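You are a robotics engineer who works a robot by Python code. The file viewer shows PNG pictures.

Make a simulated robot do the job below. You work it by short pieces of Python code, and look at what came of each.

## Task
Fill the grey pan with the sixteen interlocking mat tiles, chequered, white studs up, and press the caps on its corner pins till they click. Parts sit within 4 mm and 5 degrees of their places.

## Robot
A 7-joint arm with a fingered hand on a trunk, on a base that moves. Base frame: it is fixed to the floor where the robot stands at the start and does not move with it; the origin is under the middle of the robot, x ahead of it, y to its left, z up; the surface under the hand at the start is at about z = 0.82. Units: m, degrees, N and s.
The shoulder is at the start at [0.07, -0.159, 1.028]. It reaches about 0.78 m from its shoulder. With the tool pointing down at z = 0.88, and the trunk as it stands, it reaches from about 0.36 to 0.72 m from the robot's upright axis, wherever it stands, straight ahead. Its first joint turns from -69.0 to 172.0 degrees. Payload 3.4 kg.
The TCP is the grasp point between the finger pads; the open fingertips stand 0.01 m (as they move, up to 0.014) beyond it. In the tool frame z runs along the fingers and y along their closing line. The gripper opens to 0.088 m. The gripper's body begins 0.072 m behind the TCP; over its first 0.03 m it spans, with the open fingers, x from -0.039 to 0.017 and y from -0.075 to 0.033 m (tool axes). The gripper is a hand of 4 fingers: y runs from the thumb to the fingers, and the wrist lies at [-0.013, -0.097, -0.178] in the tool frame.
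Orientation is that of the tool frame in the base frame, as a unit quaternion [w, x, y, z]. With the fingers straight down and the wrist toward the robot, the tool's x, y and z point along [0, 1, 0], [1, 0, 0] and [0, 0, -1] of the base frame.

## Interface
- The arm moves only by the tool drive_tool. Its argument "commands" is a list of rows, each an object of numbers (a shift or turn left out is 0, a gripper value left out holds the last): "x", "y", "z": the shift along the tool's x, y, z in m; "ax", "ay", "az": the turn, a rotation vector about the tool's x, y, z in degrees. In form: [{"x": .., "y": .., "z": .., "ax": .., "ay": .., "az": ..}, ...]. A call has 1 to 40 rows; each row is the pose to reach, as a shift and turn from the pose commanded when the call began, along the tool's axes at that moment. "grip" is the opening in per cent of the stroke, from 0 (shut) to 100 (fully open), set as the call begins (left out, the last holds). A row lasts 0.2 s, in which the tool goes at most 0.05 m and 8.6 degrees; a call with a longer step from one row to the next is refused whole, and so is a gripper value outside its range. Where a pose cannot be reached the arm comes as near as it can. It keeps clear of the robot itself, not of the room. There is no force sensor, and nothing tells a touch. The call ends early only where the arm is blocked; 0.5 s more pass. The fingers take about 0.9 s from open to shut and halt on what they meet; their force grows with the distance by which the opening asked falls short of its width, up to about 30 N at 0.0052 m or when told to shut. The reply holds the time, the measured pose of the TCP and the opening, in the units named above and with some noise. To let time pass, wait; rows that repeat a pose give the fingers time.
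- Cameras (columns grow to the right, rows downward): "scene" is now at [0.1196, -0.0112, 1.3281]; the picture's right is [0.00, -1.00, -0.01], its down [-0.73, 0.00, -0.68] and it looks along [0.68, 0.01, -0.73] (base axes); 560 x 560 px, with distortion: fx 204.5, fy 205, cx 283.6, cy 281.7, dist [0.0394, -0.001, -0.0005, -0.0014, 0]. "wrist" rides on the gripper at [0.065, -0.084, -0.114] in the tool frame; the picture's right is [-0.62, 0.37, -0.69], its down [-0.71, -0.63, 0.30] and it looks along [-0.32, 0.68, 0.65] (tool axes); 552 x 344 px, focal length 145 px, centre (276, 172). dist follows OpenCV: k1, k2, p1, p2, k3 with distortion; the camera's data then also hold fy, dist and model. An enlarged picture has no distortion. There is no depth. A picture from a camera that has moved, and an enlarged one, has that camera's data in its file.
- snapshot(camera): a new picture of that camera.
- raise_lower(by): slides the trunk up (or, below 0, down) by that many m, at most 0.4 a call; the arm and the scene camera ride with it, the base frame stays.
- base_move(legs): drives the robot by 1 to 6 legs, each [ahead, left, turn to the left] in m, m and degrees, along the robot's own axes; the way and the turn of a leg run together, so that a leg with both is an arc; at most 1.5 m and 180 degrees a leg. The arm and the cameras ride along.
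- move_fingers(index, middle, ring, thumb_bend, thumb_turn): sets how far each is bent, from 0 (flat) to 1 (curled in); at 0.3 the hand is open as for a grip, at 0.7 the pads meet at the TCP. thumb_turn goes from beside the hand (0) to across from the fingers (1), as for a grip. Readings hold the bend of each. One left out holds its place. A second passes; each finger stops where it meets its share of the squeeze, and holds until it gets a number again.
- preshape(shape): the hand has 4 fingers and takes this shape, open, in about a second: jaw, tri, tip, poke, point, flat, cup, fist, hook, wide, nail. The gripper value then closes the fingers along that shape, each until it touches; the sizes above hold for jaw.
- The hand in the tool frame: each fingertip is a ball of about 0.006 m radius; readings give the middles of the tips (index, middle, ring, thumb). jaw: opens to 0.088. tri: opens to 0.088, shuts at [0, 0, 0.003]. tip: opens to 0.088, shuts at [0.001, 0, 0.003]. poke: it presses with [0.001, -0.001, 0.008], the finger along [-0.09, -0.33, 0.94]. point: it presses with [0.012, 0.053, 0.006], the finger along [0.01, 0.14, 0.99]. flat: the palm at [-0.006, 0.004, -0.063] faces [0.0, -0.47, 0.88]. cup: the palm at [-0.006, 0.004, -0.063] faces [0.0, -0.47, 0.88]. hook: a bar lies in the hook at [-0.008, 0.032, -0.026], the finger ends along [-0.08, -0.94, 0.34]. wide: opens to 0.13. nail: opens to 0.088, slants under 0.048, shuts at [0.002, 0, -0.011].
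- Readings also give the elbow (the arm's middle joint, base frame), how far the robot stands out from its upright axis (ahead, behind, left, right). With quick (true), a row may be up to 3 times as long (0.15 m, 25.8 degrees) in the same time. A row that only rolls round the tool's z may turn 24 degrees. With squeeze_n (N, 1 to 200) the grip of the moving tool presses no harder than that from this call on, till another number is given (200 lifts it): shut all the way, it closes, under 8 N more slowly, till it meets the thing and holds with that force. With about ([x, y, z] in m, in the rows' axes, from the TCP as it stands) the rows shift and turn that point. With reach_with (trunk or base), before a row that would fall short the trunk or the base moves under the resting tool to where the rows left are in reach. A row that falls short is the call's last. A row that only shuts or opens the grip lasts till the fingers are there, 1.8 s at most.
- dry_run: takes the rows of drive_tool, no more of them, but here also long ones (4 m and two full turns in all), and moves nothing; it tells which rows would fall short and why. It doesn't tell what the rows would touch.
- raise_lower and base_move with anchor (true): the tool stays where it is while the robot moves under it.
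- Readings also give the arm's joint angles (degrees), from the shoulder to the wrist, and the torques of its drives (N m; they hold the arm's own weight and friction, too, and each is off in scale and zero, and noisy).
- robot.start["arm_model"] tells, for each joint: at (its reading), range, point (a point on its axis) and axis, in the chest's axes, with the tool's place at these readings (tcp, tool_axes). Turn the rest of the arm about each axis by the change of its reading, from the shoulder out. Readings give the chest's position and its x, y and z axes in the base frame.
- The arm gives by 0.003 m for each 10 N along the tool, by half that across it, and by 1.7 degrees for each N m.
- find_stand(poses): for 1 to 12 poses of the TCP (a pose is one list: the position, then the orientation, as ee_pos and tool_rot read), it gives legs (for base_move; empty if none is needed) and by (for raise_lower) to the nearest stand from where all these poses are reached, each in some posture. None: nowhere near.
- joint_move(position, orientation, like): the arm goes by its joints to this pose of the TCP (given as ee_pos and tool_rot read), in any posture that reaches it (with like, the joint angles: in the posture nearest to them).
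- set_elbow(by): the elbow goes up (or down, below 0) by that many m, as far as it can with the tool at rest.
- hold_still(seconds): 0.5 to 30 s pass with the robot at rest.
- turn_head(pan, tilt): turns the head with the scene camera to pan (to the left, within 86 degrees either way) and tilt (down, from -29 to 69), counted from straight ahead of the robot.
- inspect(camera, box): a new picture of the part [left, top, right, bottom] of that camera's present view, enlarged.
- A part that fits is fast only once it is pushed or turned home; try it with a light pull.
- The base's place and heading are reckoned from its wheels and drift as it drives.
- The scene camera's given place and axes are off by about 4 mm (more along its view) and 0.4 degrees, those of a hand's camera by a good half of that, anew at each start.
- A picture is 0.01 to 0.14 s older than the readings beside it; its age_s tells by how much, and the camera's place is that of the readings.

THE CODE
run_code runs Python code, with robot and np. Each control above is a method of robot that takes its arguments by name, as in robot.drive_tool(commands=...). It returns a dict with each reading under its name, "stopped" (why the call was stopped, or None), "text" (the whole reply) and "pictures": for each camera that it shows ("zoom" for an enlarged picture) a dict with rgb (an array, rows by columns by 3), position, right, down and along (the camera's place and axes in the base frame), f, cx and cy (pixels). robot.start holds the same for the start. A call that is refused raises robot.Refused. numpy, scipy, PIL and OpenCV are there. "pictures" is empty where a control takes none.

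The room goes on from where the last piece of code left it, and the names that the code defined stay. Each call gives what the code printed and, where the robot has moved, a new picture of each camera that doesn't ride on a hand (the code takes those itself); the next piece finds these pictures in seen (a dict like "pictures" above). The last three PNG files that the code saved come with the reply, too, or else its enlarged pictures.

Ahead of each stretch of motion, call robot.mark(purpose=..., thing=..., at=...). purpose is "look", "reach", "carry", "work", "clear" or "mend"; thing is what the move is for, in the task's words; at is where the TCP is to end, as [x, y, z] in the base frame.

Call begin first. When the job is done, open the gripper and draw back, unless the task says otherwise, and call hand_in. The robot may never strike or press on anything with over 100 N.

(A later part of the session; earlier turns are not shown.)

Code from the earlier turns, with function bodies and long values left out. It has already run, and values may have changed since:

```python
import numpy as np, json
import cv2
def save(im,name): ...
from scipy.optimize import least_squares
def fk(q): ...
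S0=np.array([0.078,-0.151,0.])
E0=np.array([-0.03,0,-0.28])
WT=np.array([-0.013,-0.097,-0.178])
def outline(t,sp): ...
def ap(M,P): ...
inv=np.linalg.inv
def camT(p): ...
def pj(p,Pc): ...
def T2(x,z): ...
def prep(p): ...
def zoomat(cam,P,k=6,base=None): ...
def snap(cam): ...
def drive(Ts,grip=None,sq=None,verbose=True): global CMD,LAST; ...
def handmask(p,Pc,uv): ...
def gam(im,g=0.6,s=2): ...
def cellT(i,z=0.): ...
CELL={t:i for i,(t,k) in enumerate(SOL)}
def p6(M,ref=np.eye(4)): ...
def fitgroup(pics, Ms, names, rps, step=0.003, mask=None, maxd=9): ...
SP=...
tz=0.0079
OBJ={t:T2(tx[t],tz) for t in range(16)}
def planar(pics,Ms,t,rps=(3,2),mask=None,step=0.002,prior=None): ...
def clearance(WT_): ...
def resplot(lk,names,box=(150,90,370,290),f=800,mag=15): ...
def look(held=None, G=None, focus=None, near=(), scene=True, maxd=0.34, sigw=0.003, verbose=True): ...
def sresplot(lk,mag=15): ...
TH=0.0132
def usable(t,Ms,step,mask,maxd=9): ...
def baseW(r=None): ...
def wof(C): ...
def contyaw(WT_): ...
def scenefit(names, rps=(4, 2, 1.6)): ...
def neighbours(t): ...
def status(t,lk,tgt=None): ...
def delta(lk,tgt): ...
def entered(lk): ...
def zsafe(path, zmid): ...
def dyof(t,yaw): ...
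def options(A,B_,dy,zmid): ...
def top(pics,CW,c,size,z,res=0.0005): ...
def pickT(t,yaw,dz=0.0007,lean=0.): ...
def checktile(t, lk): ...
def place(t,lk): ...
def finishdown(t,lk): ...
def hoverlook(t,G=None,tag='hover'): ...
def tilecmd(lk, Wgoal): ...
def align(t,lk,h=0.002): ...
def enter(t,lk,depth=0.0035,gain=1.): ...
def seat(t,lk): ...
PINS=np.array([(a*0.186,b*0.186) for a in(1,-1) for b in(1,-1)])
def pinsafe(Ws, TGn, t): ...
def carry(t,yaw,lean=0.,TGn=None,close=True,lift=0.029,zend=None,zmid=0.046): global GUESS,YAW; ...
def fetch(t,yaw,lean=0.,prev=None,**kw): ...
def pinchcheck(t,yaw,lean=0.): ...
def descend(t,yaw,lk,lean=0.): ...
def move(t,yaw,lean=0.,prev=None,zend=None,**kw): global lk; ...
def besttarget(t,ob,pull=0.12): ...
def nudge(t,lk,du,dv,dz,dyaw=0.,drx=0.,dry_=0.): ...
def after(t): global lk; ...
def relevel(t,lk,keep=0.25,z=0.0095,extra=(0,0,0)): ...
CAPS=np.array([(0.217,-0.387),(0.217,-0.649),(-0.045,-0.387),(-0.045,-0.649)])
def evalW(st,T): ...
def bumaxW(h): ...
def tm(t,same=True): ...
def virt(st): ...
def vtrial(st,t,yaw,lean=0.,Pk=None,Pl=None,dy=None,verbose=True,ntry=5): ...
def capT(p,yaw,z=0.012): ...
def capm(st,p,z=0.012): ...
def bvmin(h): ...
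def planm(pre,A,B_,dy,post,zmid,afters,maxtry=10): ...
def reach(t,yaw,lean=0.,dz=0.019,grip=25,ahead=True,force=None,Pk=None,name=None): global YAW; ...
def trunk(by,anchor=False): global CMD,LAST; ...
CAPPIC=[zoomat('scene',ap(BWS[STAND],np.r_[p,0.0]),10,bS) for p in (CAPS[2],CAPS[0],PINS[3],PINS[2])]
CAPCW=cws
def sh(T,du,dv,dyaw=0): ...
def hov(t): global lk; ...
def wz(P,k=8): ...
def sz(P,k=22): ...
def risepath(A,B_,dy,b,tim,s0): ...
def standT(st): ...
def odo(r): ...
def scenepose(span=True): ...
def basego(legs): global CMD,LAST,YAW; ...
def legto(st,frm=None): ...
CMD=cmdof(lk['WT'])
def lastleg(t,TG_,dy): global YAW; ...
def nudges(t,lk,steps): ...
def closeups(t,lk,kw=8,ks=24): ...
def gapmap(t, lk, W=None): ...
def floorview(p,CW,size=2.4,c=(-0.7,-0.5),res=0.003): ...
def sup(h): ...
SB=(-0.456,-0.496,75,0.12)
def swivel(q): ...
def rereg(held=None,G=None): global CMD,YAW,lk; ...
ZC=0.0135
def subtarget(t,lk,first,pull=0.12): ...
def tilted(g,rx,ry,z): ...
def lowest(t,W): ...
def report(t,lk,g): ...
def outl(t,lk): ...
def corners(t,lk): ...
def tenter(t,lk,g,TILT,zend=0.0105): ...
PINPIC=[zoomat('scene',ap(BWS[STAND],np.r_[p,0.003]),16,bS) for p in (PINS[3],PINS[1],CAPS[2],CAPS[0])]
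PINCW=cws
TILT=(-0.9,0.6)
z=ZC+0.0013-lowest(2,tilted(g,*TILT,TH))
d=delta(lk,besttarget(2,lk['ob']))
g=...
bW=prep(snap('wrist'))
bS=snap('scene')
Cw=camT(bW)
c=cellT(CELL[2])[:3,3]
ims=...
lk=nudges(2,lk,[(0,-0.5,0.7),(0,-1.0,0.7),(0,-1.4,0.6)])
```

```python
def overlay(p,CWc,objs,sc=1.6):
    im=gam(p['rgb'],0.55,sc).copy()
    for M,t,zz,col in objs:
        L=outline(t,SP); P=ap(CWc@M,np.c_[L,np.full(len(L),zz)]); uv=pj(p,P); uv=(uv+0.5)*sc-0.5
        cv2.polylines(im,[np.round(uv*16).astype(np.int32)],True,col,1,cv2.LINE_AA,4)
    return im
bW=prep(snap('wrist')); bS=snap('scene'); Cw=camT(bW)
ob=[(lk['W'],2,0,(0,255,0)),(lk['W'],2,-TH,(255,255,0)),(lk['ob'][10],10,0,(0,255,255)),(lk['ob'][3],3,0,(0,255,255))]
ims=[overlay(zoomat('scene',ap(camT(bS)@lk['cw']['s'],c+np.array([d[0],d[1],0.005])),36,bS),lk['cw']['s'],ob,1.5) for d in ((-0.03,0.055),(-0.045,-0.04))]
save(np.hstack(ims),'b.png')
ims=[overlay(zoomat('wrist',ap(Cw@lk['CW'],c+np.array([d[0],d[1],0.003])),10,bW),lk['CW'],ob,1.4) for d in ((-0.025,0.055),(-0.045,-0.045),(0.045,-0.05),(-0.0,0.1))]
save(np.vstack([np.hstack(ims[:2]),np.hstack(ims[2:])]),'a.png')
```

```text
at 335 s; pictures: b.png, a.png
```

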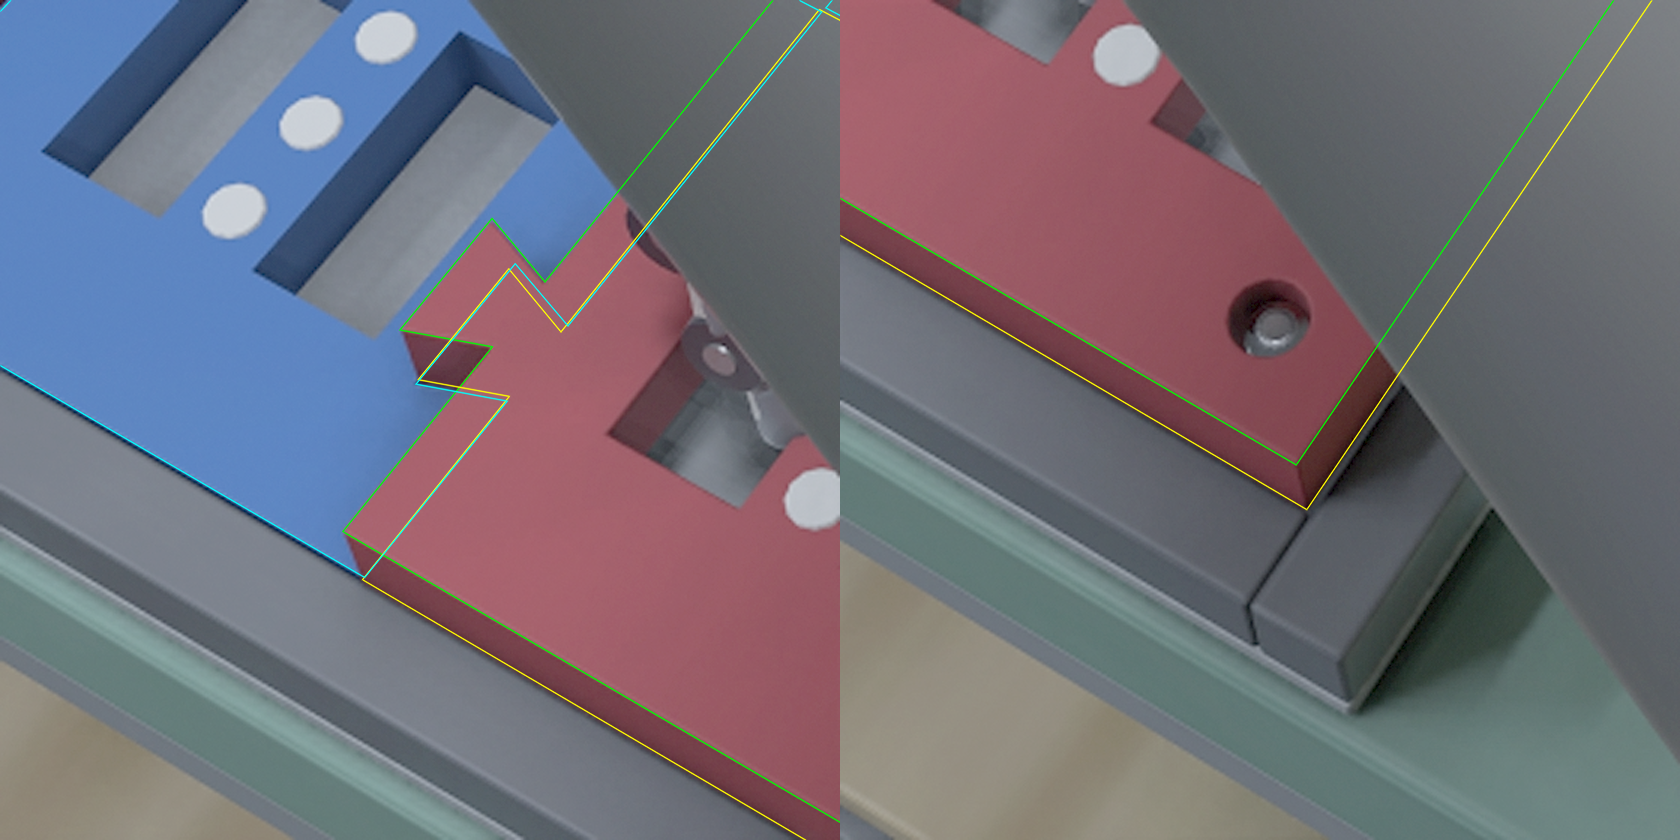

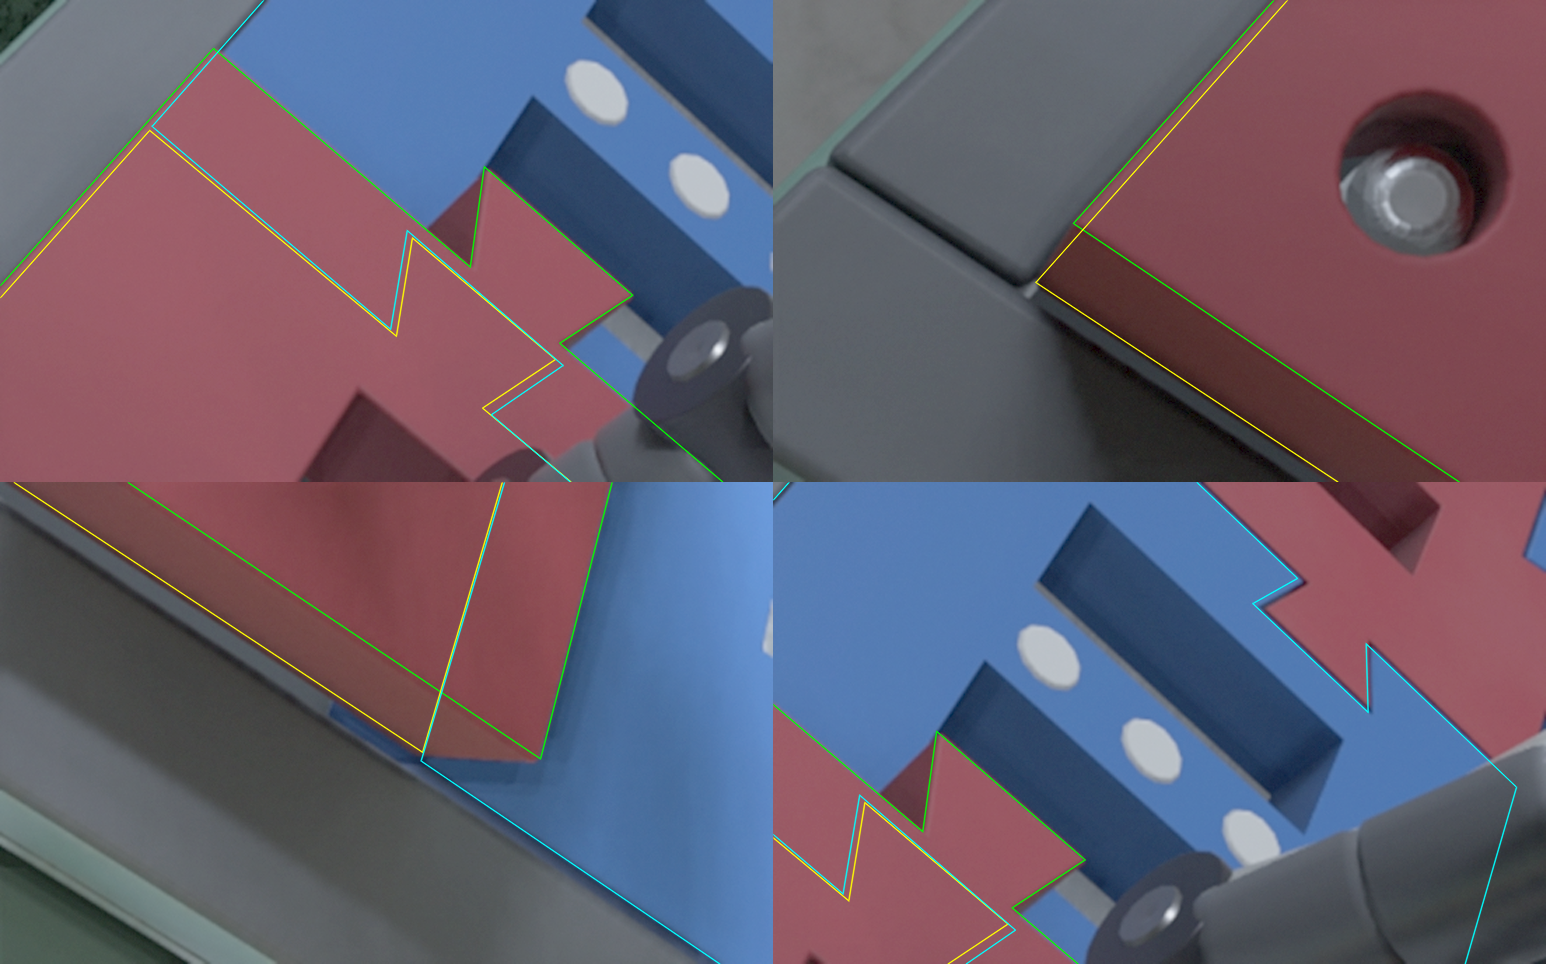

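```python
cws=lk['cw']['s']; ob=dict(lk['ob'])
bS=snap('scene'); Z=[zoomat('scene',ap(camT(bS)@cws,c+np.array([d[0],d[1],0.005])),k,bS) for d,k in (((-0.02,0.06),12),((-0.03,-0.02),14))]
for z in (0.0125,0.013,0.0135,0.014):
  for ry in (0,-0.9):
    W=tilted(lk['W'] if False else T2([lk['W'][0,3],lk['W'][1,3]-(z-0.01255)*0.6,np.arctan2(lk['W'][1,0],lk['W'][0,0])],0),0,ry,z); ob[2]=W
    Ms={t:cws@M for t,M in ob.items()}; M,q=planar(Z,Ms,2,(5,3,3)); Ms[2]=M
    M10,q10=planar(Z,Ms,10,(4,3)); print(z,ry,p6(inv(cws)@M,cellT(CELL[2]))[[0,1,5]],q,'10:',p6(inv(cws)@M10,cellT(CELL[10]))[[0,1,5]],q10)
# hand camera pose from the tiles only, not from the rim
ob[2]=lk['W']; Ms={t:lk['CW']@M for t,M in ob.items()}
for names in ([10,3,11,9,1],[10,3,11,9,1,'pan'],[10,3,11,9,1,6,13]):
    D,q=fitgroup(lk['pics'],Ms,names,(4,3,2),0.002,handmask,0.45); print(names,q,p6(inv(D@lk['CW'])@lk['G'],cellT(CELL[2])))
```

```text
0.0125 0 [-0.25  0.17  0.02] (297, 0.21, 0.89) 10: [-0.12 -0.75  0.08] (199, 0.16, 0.76)
0.0125 -0.9 [-0.04  0.31  0.06] (296, 0.24, 0.82) 10: [-0.12 -0.75  0.08] (199, 0.16, 0.76)
0.013 0 [-0.42 -0.06  0.03] (297, 0.21, 0.86) 10: [-0.12 -0.75  0.08] (199, 0.16, 0.76)
0.013 -0.9 [-0.2   0.07  0.07] (296, 0.26, 0.83) 10: [-0.12 -0.75  0.08] (199, 0.16, 0.76)
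0.0135 0 [-0.59 -0.3   0.04] (297, 0.2, 0.84) 10: [-0.12 -0.75  0.08] (199, 0.16, 0.76)
0.0135 -0.9 [-0.36 -0.17  0.08] (295, 0.27, 0.83) 10: [-0.12 -0.75  0.08] (199, 0.16, 0.76)
0.014 0 [-0.75 -0.55  0.06] (296, 0.23, 0.85) 10: [-0.12 -0.75  0.08] (199, 0.16, 0.76)
0.014 -0.9 [-0.52 -0.42  0.08] (295, 0.29, 0.82) 10: [-0.12 -0.75  0.08] (199, 0.16, 0.76)
[10, 3, 11, 9, 1] (532, 0.19, 0.96) [-0.55 -0.17 13.25  0.04 -0.78  0.14]
[10, 3, 11, 9, 1, 'pan'] (852, 0.12, 0.85) [-1.000e-02  2.700e-01  1.266e+01  1.500e-01 -8.600e-01  1.000e-02]
[10, 3, 11, 9, 1, 6, 13] (641, 0.2, 0.95) [-0.55 -0.2  13.3   0.02 -0.76  0.16]
at 335 s; pictures: 4039_zoom.png, 4040_zoom.png
```

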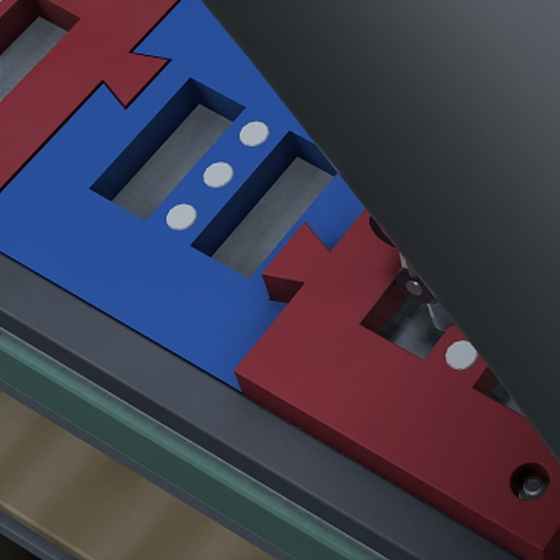

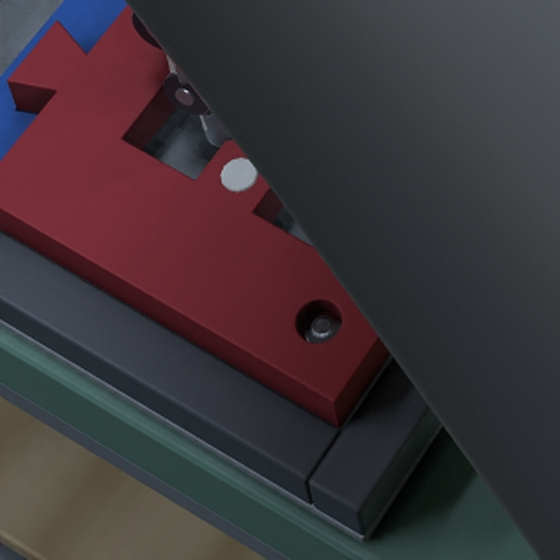

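```python
_usable0=usable if '_usable0' not in globals() else _usable0
NOPAN=[True]
def usable(t,Ms,step,mask,maxd=9,**kw):
    o=_usable0(t,Ms,step,mask,maxd,**kw)
    if t=='pan' and mask is not None and NOPAN[0]: return tuple(x[:0] for x in o)
    return o
lk=hoverlook(2,lk['G'],'refit'); corners(2,lk); print(np.round(delta(lk,besttarget(2,lk['ob'])),2))
save(resplot(lk,list(lk['Ms']),box=(100,60,380,344),f=480,mag=15),'a.png')
```

```text
{'w': (823, 0.29, 0.96), 'wh': (250, 0.14, 0.95), 's': (1564, 0.13, 0.97), 'sh': (423, 0.11, 0.99)} kin [ 0.32 -0.88  1.56  0.13  0.04  0.01]
   seen-cmd [ 0.92  0.46  2.23 -0.03 -0.05  0.06]
tile [-0.67 -0.19 13.39 -0.05 -0.6   0.08] in hand [-0.46  0.14  0.75  0.37 -4.08 -0.93] gaps {'pan': np.float64(0.15), 1: np.float64(1.75), 3: np.float64(0.41), 10: np.float64(0.01)}
   nb 1 [ 0.08 -0.33  0.41] was [ 0.08 -0.33  0.41]
   nb 3 [-0.35 -0.56 -0.25] was [-0.52 -0.35 -0.24]
   nb 10 [-0.2  -0.87  0.05] was [-0.26 -0.76  0.09]
[-50.1 -49.9  -0.3] -> [-50.2  49.4  -0.4] gap 0.16 pan
[-50.2  49.4  -0.4] -> [-20.1  49.4  -0.1] gap 0.04 10
[-20.1  49.4  -0.1] -> [-24.2  61.4  -0.1] gap 0.44 10
[-24.2  61.4  -0.1] -> [-5.1 61.4  0.1] gap 0.04 10
[-9.1 49.4  0.1] -> [49.  49.5  0.7] gap 0.01 10
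[37.1  3.4  0.6] -> [49.1  7.4  0.7] gap 0.42 3
[ 49.2 -49.8   0.8] -> [-50.1 -49.9  -0.3] gap 0.49 pan
[-0.21  0.25  0.05]
at 335 s; pictures: a.png
```

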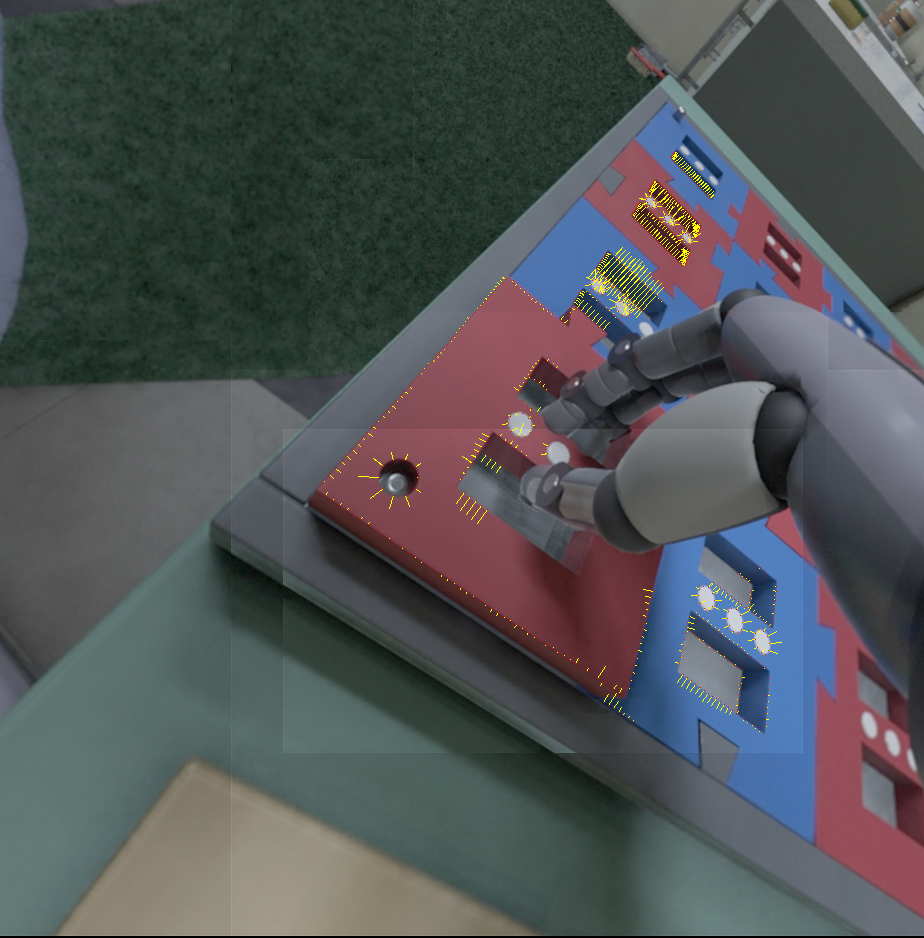

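```python
lk=nudges(2,lk,[(0.1,-0.4,0.5),(0.2,-0.9,0.6)]); corners(2,lk)
save(resplot(lk,list(lk['Ms']),box=(100,60,380,344),f=480,mag=15),'a.png')
```

```text
t 335.3 stop None err [-0.3  0.2  1.4] [-0.05 -0.02 -0.24] w 0.0079 q [123, -4, -30, 124, 120, -59, -136] chest z 1.147
[-0.0135, 0.0065, 0.9999]
{'w': (720, 0.27, 0.96), 'wh': (256, 0.16, 0.95), 's': (1761, 0.12, 0.96), 'sh': (464, 0.11, 1.0)} kin [ 0.5  -0.43  0.86  0.14 -0.07 -0.08]
   seen-cmd [ 1.    0.64  0.52 -0.08 -0.    0.09]
tile [-0.3  -0.89 12.01  0.81  0.03  0.17] in hand [-0.6   0.17  1.   -0.51 -3.5  -1.13] gaps {'pan': np.float64(-0.09), 1: np.float64(1.69), 3: np.float64(0.41), 10: np.float64(0.36)}
   nb 1 [ 0.08 -0.33  0.41] was [ 0.08 -0.33  0.41]
   nb 3 [-0.33 -0.62 -0.14] was [-0.52 -0.35 -0.24]
   nb 10 [-0.19 -0.86  0.05] was [-0.26 -0.76  0.09]
entered False off [-0.03 -0.28  0.12]
[-49.8 -50.5  -1.9] -> [-50.1  48.8  -0.5] gap 0.31 pan
[-50.1  48.8  -0.5] -> [-19.9  48.9  -0.5] gap 0.6 10
[-19.9  48.9  -0.5] -> [-24.   60.9  -0.3] gap 0.39 10
[-24.   60.9  -0.3] -> [-4.9 60.9 -0.3] gap 0.57 10
[-9.  48.9 -0.5] -> [49.2 49.1 -0.5] gap 0.46 10
[49.3 19.9 -0.9] -> [37.3 23.9 -0.9] gap 0.52 3
[49.3  7.  -1.1] -> [ 49.5 -50.2  -1.9] gap 0.43 3
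[ 49.5 -50.2  -1.9] -> [-49.8 -50.5  -1.9] gap -0.08 pan
at 335 s; pictures: scene, a.png
```

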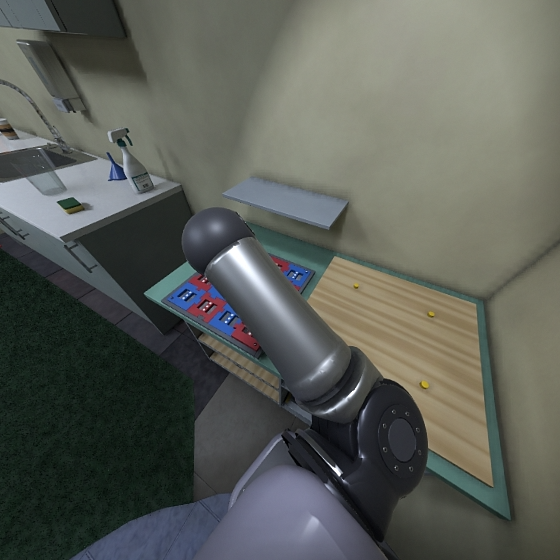

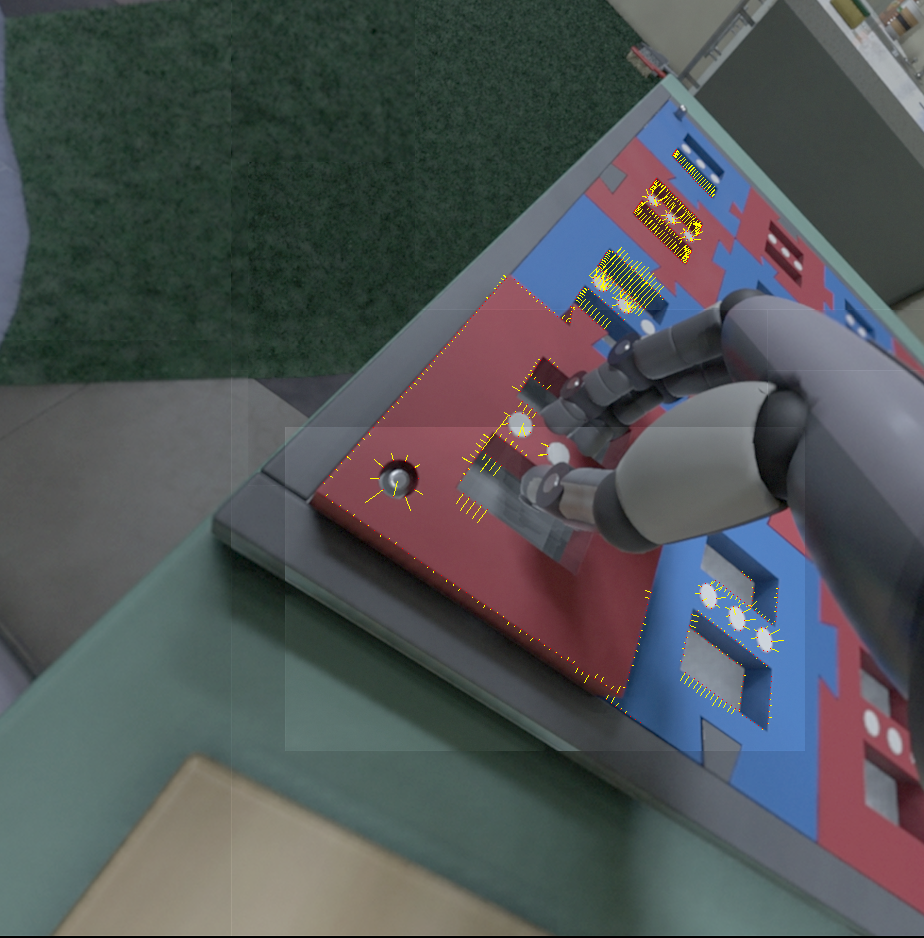

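```python
lk=nudges(2,lk,[(0,0.4,-1.5),(0.2,1.3,-4.5,0,-0.6,0)]); corners(2,lk)
if entered(lk):
    lk,ok=finishdown(2,lk)
    if ok: after(2)
save(resplot(lk,list(lk['Ms']),box=(100,60,380,344),f=480,mag=15),'a.png')
```

```text
t 336.2 stop None err [ 0.3 -0.7  0.4] [ 0.15 -0.06 -0.16] w 0.0077 q [122, -4, -30, 124, 120, -58, -136] chest z 1.147
[-0.0135, 0.0064, 0.9999]
{'w': (842, 0.27, 0.96), 'wh': (245, 0.12, 0.95), 's': (1551, 0.12, 0.96), 'sh': (422, 0.1, 0.99)} kin [ 0.5  -2.35  1.37  0.07 -0.07  0.02]
   seen-cmd [ 0.63 -0.41  0.65 -0.26  0.02  0.12]
tile [-0.42 -0.27  7.45 -1.87 -1.19  0.17] in hand [-0.68  0.54  1.18  1.35 -4.75 -0.8 ] gaps {'pan': np.float64(-0.12), 1: np.float64(1.55), 3: np.float64(0.21), 10: np.float64(0.41)}
   nb 1 [ 0.08 -0.33  0.41] was [ 0.08 -0.33  0.41]
   nb 3 [-0.36 -0.51 -0.12] was [-0.52 -0.35 -0.24]
   nb 10 [-0.18 -0.88  0.06] was [-0.26 -0.76  0.09]
entered True off [ 0.12 -0.26  0.12]
[-49.6 -50.5  -5.1] -> [-49.9  48.8  -8.4] gap 0.5 pan
[-49.9  48.8  -8.4] -> [-19.8  48.9  -7.8] gap 0.6 10
[-19.8  48.9  -7.8] -> [-23.9  60.8  -8.2] gap 0.54 10
[-23.9  60.8  -8.2] -> [-4.7 60.9 -7.9] gap 0.57 10
[-8.8 48.9 -7.5] -> [49.4 49.1 -6.3] gap 0.44 10
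[49.4 19.9 -5.4] -> [37.4 23.9 -5.8] gap 0.51 3
[37.4 23.9 -5.8] -> [37.5  3.  -5.1] gap 0.53 3
[49.5  7.  -5. ] -> [ 49.6 -50.2  -3.1] gap 0.27 3
[ 49.6 -50.2  -3.1] -> [-49.6 -50.5  -5.1] gap -0.08 pan
t 337.0 stop None err [-0.5 -0.7  1.3] [ 0.13 -0.37 -0.3 ] w 0.0077 q [120, -2, -30, 123, 121, -61, -138] chest z 1.147
[-0.014, 0.0062, 0.9999]
{'w': (866, 0.31, 0.95), 'wh': (279, 0.13, 0.97), 's': (1672, 0.13, 0.98), 'sh': (213, 0.19, 0.96)} kin [-0.5  -1.51  0.99  0.13 -0.08  0.03]
   seen-cmd [ 0.93 -0.24  1.33 -0.09 -0.33  0.19]
tile [-0.21 -0.72  0.76 -0.21 -1.34 -0.09] in hand [-0.31  0.43  0.81  1.57 -5.77 -0.53] gaps {'pan': np.float64(-0.09), 1: np.float64(1.29), 3: np.float64(0.11), 10: np.float64(0.35)}
   nb 1 [ 0.08 -0.33  0.41] was [ 0.08 -0.33  0.41]
   nb 3 [-0.45 -0.48 -0.14] was [-0.52 -0.35 -0.24]
   nb 10 [-0.19 -0.81  0.08] was [-0.26 -0.76  0.09]
t 338.2 stop None err [-0.5 -1.1  1.2] [ 0.01 -0.25 -0.2 ] w 0.0217 q [120, -2, -30, 123, 121, -61, -138] chest z 1.147
{'w': (945, 0.32, 0.94), 'wh': (252, 0.11, 0.92), 's': (1873, 0.12, 0.97), 'sh': (271, 0.13, 0.97)} kin [ 0.36 -0.71 -0.23  0.12 -0.11 -0.14]
tile [-0.31 -1.24  1.3   0.09 -0.88 -0.26] in hand [-0.09  0.15  0.12  1.38 -5.37 -0.46] gaps {'pan': np.float64(-0.69), 1: np.float64(1.78), 3: np.float64(-0.41), 10: np.float64(0.21)}
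   nb 1 [ 0.08 -0.33  0.41] was [ 0.08 -0.33  0.41]
   nb 3 [-0.63 -0.31 -0.2 ] was [-0.45 -0.48 -0.14]
   nb 10 [-0.21 -0.84  0.06] was [-0.19 -0.81  0.08]
NOT FLAT
at 338 s; pictures: scene, a.png
```

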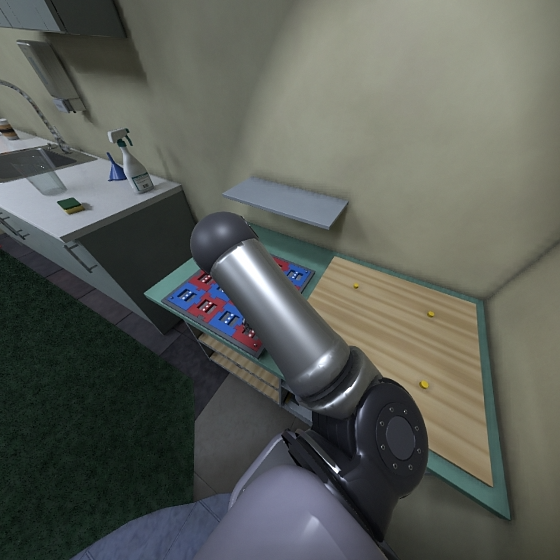

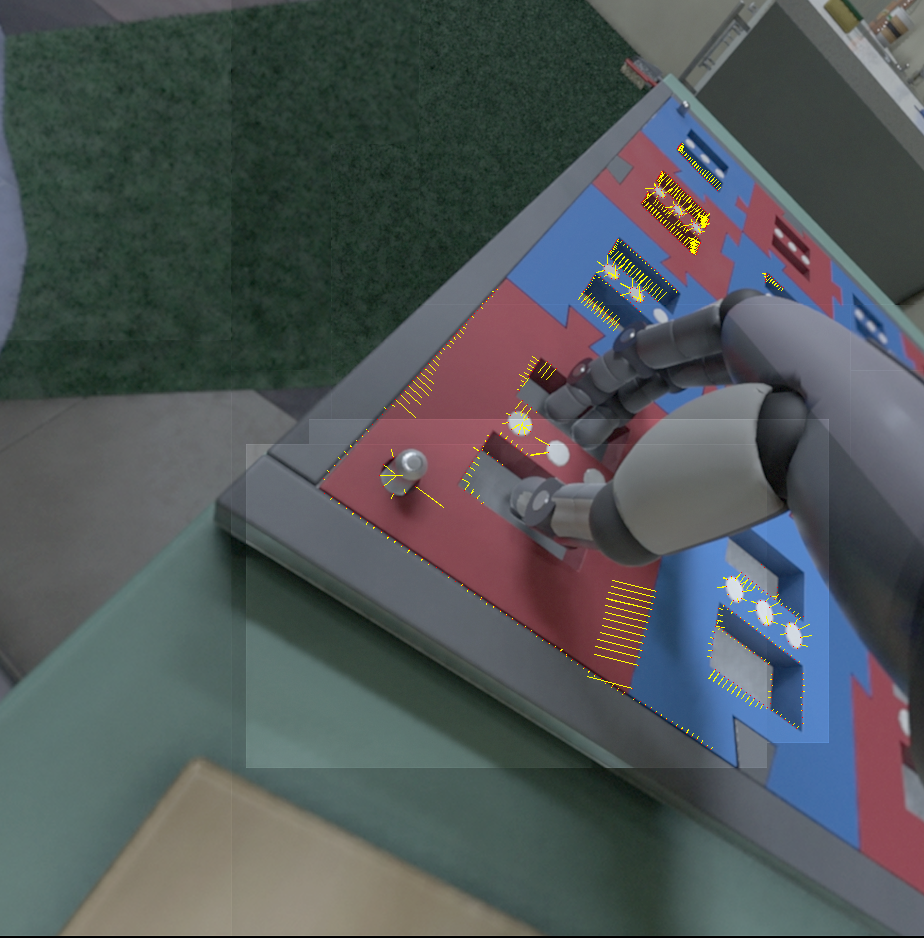

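```python
W0=cellT(CELL[2]).copy(); W0[:2,3]+=[-0.0003,-0.0005]
l2=look(2,lk['CW']@W0,near=neighbours(2),maxd=0.4); status(2,l2)
bW=prep(snap('wrist')); bS=snap('scene'); Cw=camT(bW)
ims=[gam(zoomat('wrist',ap(Cw@lk['CW'],c+np.array([d[0],d[1],0.0])),8,bW)['rgb'],0.55,1.2) for d in ((-0.035,0.055),(-0.04,-0.04),(0.04,-0.045),(0.05,-0.01))]
save(np.vstack([np.hstack(ims[:2]),np.hstack(ims[2:])]),'a.png')
ims=[gam(zoomat('scene',ap(camT(bS)@lk['cw']['s'],c+np.array([d[0],d[1],0.003])),20,bS)['rgb'],0.55,1.3) for d in ((-0.02,0.05),(-0.04,-0.03))]
save(np.hstack(ims),'b.png')
```

```text
{'w': (841, 0.29, 0.96), 'wh': (279, 0.12, 0.91), 's': (1865, 0.12, 0.97), 'sh': (272, 0.17, 0.97)} kin [ 0.52 -1.13  0.04  0.11 -0.04 -0.09]
tile [ 0.02 -0.57 -0.17 -0.06  0.23  0.2 ] in hand [-0.61  1.19  1.81  1.59 -4.33 -0.81] gaps {'pan': np.float64(-0.0), 1: np.float64(1.41), 3: np.float64(0.12), 10: np.float64(0.35)}
   nb 1 [ 0.08 -0.33  0.41] was [ 0.08 -0.33  0.41]
   nb 3 [-0.36 -0.54 -0.1 ] was [-0.45 -0.48 -0.14]
   nb 10 [-0.18 -0.83  0.09] was [-0.19 -0.81  0.08]
at 338 s; pictures: a.png, b.png
```

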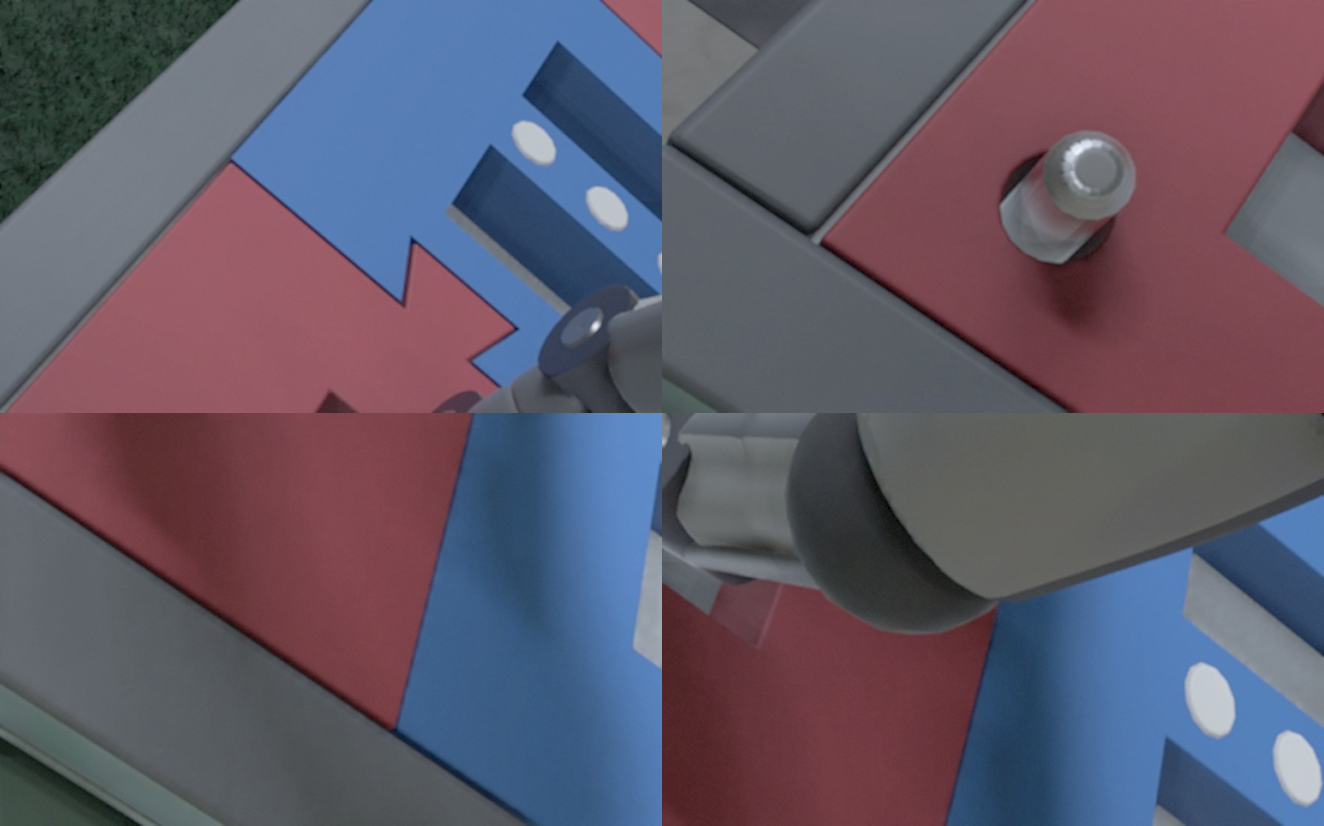

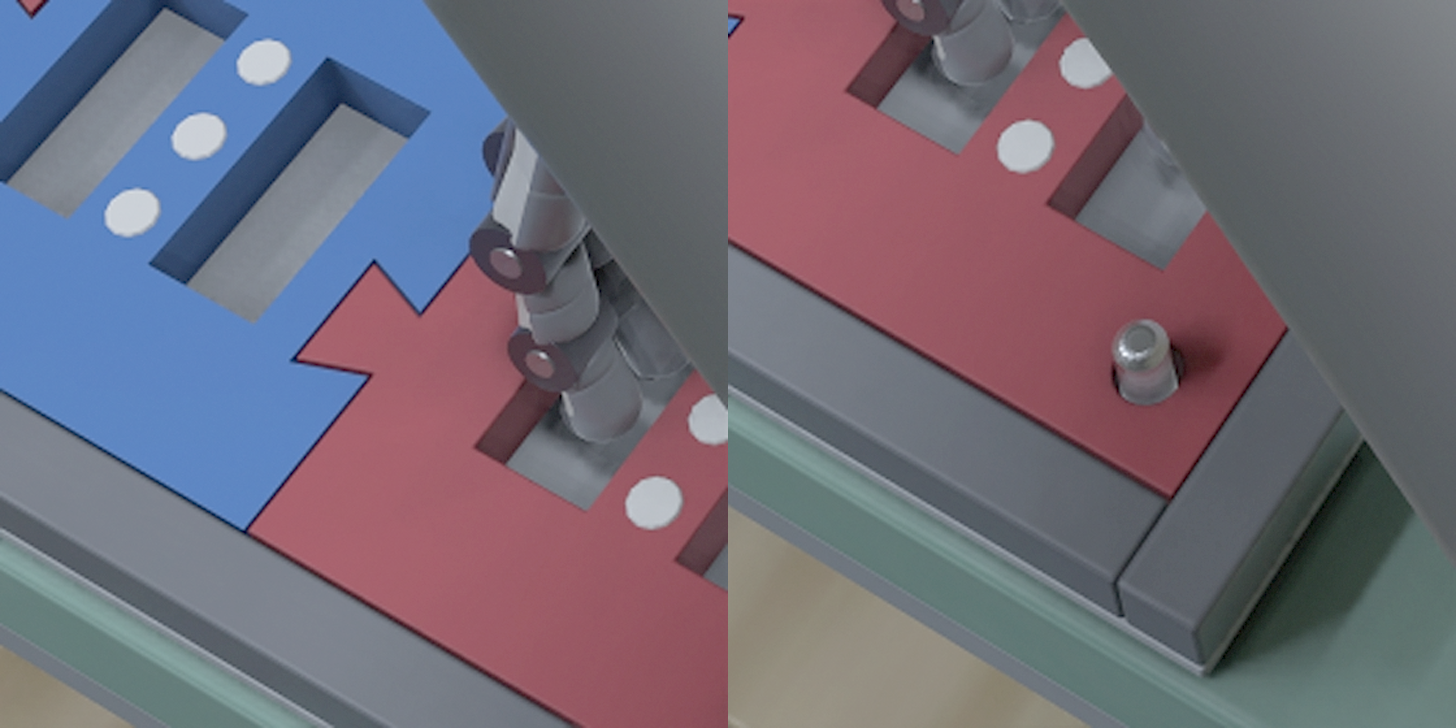

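```python
W=l2['W']; OBJ[2]=T2([W[0,3],W[1,3],np.arctan2(W[1,0],W[0,0])],0); lk=l2
ZT=tz-TH
def yellow(im):
    x=im.astype(float)+4; return (np.minimum(x[...,0]*0.92,x[...,1]*1.08)-x[...,2])/(x[...,0]*0.5+x[...,1]*0.5)
def cylpts(r,h,fil=0.001,n=48,fb=0.0005):
    a=np.linspace(0,2*np.pi,n,endpoint=False); pr=[(r-fb,0),(r-fb*0.3,fb*0.3),(r,fb)]+[(r-fil+fil*np.cos(b),h-fil+fil*np.sin(b)) for b in np.linspace(0,np.pi/2,4)]
    return np.concatenate([np.c_[rr*np.cos(a),rr*np.sin(a),np.full(n,zz)] for rr,zz in pr])
def contour(p,uv0,thr=None,R=130):
    Y=cv2.GaussianBlur(yellow(p['rgb']),(0,0),1.0); x,y=np.round(uv0).astype(int)
    win=Y[max(0,y-R):y+R,max(0,x-R):x+R]; hi=np.percentile(Y[max(0,y-8):y+8,max(0,x-8):x+8],50); lo=np.median(win); thr=thr or (hi+lo)/2
    k=4; B=(cv2.resize(Y,None,fx=k,fy=k,interpolation=cv2.INTER_CUBIC)>thr).astype(np.uint8); cs,_=cv2.findContours(B,cv2.RETR_EXTERNAL,cv2.CHAIN_APPROX_NONE)
    c_=max(cs,key=lambda c:cv2.pointPolygonTest(c,(float(uv0[0]*k),float(uv0[1]*k)),True)); return (c_[::6,0,:]+0.5)/k-0.5,hi,lo
def hulld(uv,C):
    H=cv2.convexHull(uv.astype(np.float32))[:,0].astype(float); A=H; B=np.roll(H,-1,0); e=B-A; L=np.linalg.norm(e,axis=1); k=L>1e-6; A,e,L=A[k],e[k],L[k]; n=np.c_[e[:,1],-e[:,0]]/L[:,None]
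    if ((H.mean(0)-A)*n).sum(1).mean()>0: n=-n
    return ((C[:,None,:]-A[None])*n[None]).sum(2).max(1)
o,cws,Cs=scenefit([15]); bS=snap('scene')
views=[[(zoomat('scene',ap(Cs@cws,np.r_[p,0.0]),20,bS),cws)] for p in CAPS]
views[2]+= [(CAPPIC[0],CAPCW),(PINPIC[2],PINCW)]; views[0]+=[(CAPPIC[1],CAPCW),(PINPIC[3],PINCW)]
ims=[]
for i,vs in enumerate(views):
    for p,cw in vs:
        C,hi,lo=contour(p,pj(p,ap(cw,np.r_[CAPS[i],0.0][None]))[0])
        f=lambda x:hulld(pj(p,ap(cw,cylpts(x[2]/1000,x[3]/1000)+[x[0]/1000,x[1]/1000,ZT])),C)
        s=least_squares(f,[*CAPS[i]*1000,8.5,11],loss='soft_l1',f_scale=0.5,diff_step=1e-4); print(i,np.round(s.x,2),round(np.std(s.fun),2),round(hi,2),round(lo,2))
        im=gam(p['rgb'],0.7,1).copy(); H=cv2.convexHull(pj(p,ap(cw,cylpts(s.x[2]/1000,s.x[3]/1000)+[s.x[0]/1000,s.x[1]/1000,ZT])).astype(np.float32)); cv2.polylines(im,[np.round(H*16).astype(np.int32)],True,(255,0,0),1,cv2.LINE_AA,4); ims.append(im[140:420,140:420])
save(cv2.resize(np.vstack([np.hstack(ims[:4]),np.hstack(ims[4:])]),None,fx=1.4,fy=1.4),'a.png')
```

```text
0 [ 215.9  -386.8     8.69   12.56] 0.43 0.76 0.2
0 [ 216.28 -386.86    8.69   12.72] 0.28 0.76 0.18
0 [ 215.74 -386.91    8.7    12.57] 0.44 0.76 0.2
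1 [ 216.03 -648.19    8.71   12.5 ] 0.55 0.77 0.26
2 [ -43.19 -402.96  -16.03  198.1 ] 2.85 -0.06 -0.06
2 [ -45.37 -387.17    8.8    12.8 ] 0.51 0.7 0.23
2 [ -45.53 -386.77    8.82   12.5 ] 0.62 0.69 0.22
3 [ -45.49 -648.33    8.74   12.68] 0.77 0.74 0.22
at 338 s; pictures: a.png
```

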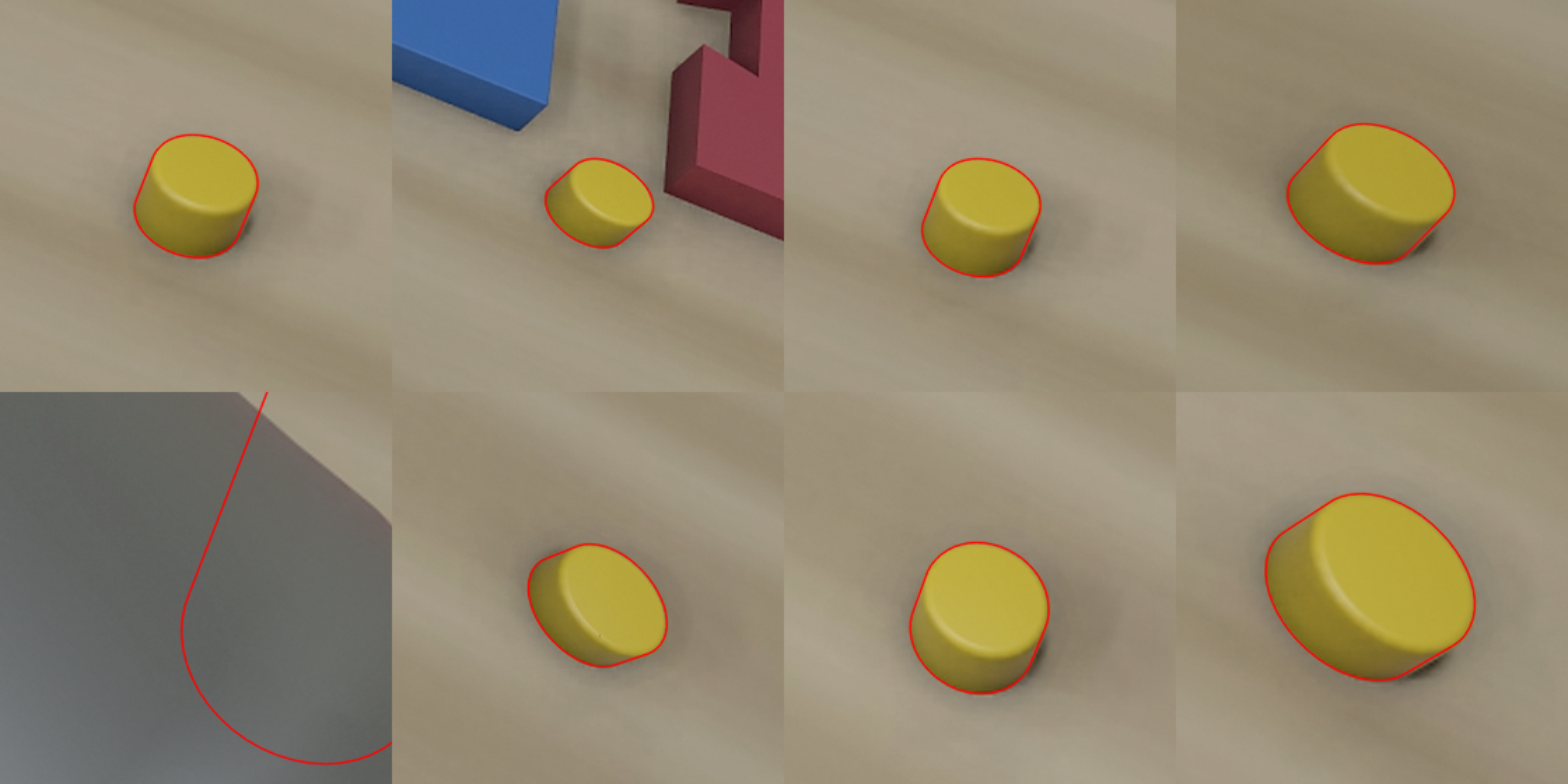

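```python
CAPS=np.array([(0.2159,-0.3869),(0.216,-0.6482),(-0.0455,-0.3869),(-0.0455,-0.6483)]); CR,CH=0.0087,0.0126
def ring(r,z,n=40): a=np.linspace(0,2*np.pi,n,endpoint=False); return np.c_[r*np.cos(a),r*np.sin(a),np.full(n,z)]
def drawpts(im,p,CW,P,col,sc): cv2.polylines(im,[np.round(((pj(p,ap(CW,P))+0.5)*sc-0.5)*16).astype(np.int32)],True,col,1,cv2.LINE_AA,4)
bW=prep(snap('wrist')); bS=snap('scene'); P0=np.r_[PINS[3],0]
pw=zoomat('wrist',ap(camT(bW)@lk['CW'],P0+[0,0,0.005]),14,bW); pS=zoomat('scene',ap(camT(bS)@lk['cw']['s'],P0+[0,0,0.005]),50,bS); ims=[]
for p,cw,sc in ((pw,lk['CW'],560*1.5/344),(pS,lk['cw']['s'],1.5)):
    im=gam(p['rgb'],0.6,sc).copy()
    for r_,z_,col in ((0.004,0,(0,255,0)),(0.004,0.008,(255,255,0)),(0.002,0.0102,(0,255,255))): drawpts(im,p,cw,P0+ring(r_,z_),col,sc)
    ims.append(im[:840,im.shape[1]//2-420:im.shape[1]//2+420])
save(np.hstack(ims),'a.png')
YAW=contyaw(wof(CMD)); st=baseW()+(0.12,); print(YAW)
for nm,p in (('cap3',CAPS[3]),('cap1',CAPS[1]),('cap2',CAPS[2]),('cap0',CAPS[0]),('pinNR',PINS[3]),('pinFR',PINS[1])):
    print(nm,[(y,int(evalW(st,capT(p,y,0.01))[0]),int(min(clearance(capT(p,y,0.03)))*1000)) for y in range(-60,151,30)])
```

```text
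89.08382617683966
Traceback (most recent call last):
  File "code187", line 14, in <module>
    print(nm,[(y,int(evalW(st,capT(p,y,0.01))[0]),int(min(clearance(capT(p,y,0.03)))*1000)) for y in range(-60,151,30)])
                     ~~~~~^^^^^^^^^^^^^^^^^^^
  File "code95", line 9, in evalW
    o=ik(Rb.T@(T[:3,3]-cp),Rb.T@T[:3,:3],SW2)
  File "code11", line 12, in ik
    q4=np.interp(-d,-d4s,q4s); R4=Ry(np.array(q4)); w0=E0+R4@(W0-E0)
                                                              ~~^~~
ValueError: operands could not be broadcast together with shapes (4,4) (3,)
at 338 s; pictures: a.png
```

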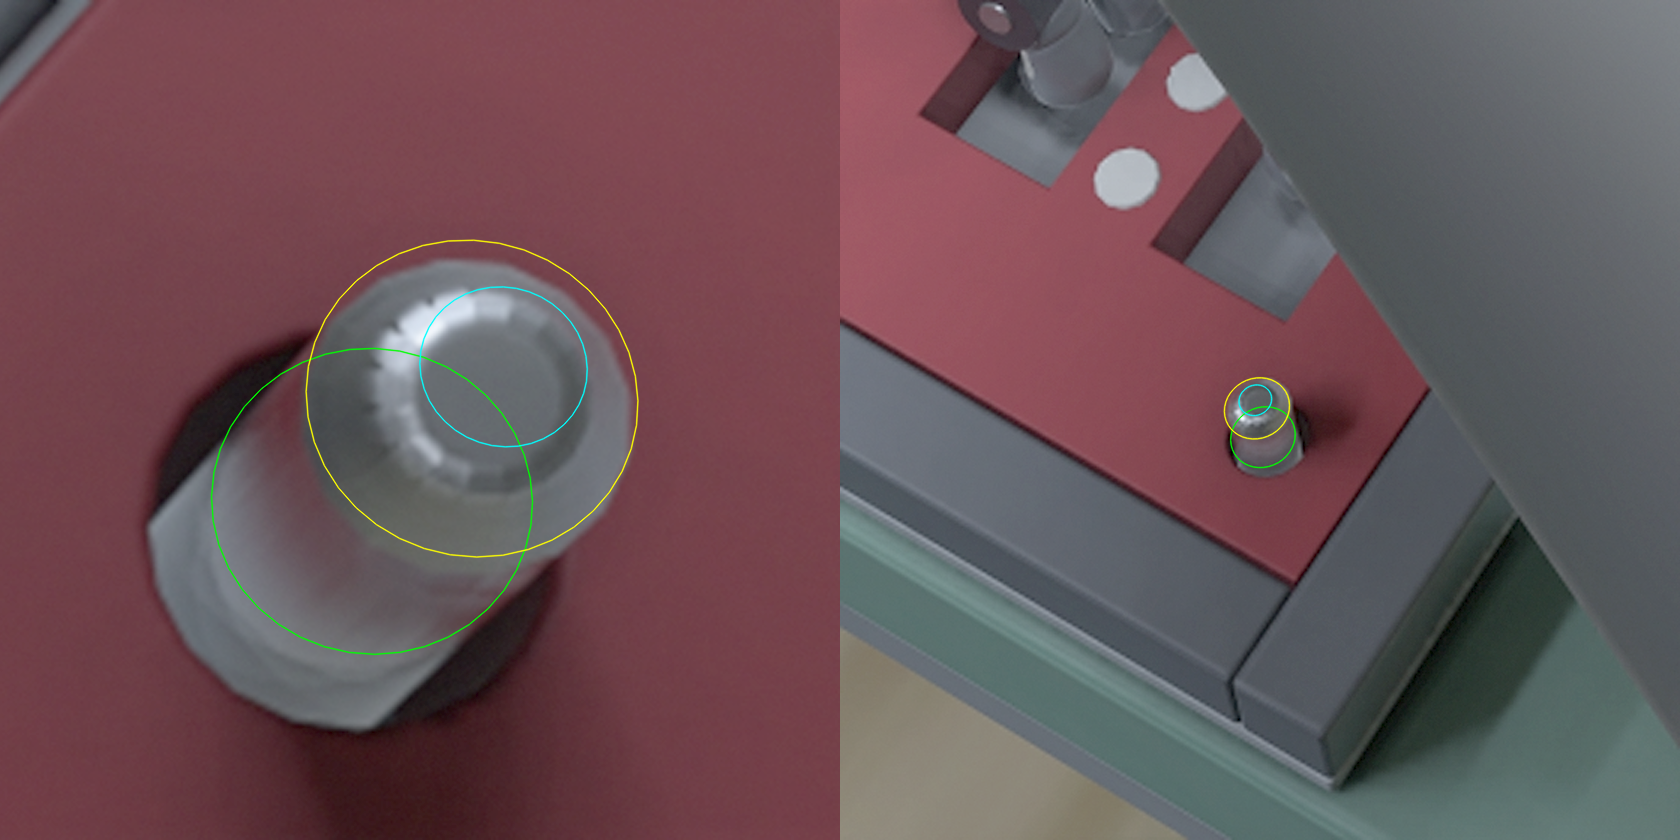

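```python
P_,R_,pts_,_=fk(np.zeros(7)); W0=P_+R_@WT-S0; print(W0,E0,evalW(SB,pickT(7,-90))[0])
for nm,p in (('cap3',CAPS[3]),('cap1',CAPS[1]),('cap2',CAPS[2]),('cap0',CAPS[0]),('pinNR',PINS[3]),('pinFR',PINS[1])):
    print(nm,[(y,int(evalW(st,capT(p,y,0.01))[0]),int(min(clearance(capT(p,y,0.03)))*1000)) for y in range(-60,151,30)])
```

```text
[-0.00442499 -0.00424052 -0.57202542] [-0.03  0.   -0.28] 29.26092800417277
cap3 [(-60, 2, 124), (-30, 0, 128), (0, -1, 125), (30, 3, 78), (60, 7, 48), (90, 10, 41), (120, 10, 43), (150, 7, 50)]
cap1 [(-60, 30, 124), (-30, 27, 128), (0, 29, 125), (30, 34, 79), (60, 17, 48), (90, -99, 41), (120, -99, 43), (150, -99, 50)]
cap2 [(-60, -3, 219), (-30, -99, 275), (0, -99, 273), (30, -99, 265), (60, 1, 263), (90, 11, 267), (120, 20, 249), (150, 27, 202)]
cap0 [(-60, 46, 43), (-30, 41, 60), (0, 37, 101), (30, 34, 129), (60, 37, 133), (90, 39, 131), (120, -99, 84), (150, -99, 53)]
pinNR [(-60, 9, 353), (-30, 5, 365), (0, 10, 358), (30, 4, 356), (60, 0, 359), (90, 3, 337), (120, 12, 289), (150, 23, 257)]
pinFR [(-60, 9, 36), (-30, 55, 52), (0, 50, 53), (30, 47, 44), (60, 60, 24), (90, 35, 4), (120, -99, -14), (150, -99, -30)]
at 338 s; pictures: none, as the robot has not moved
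```

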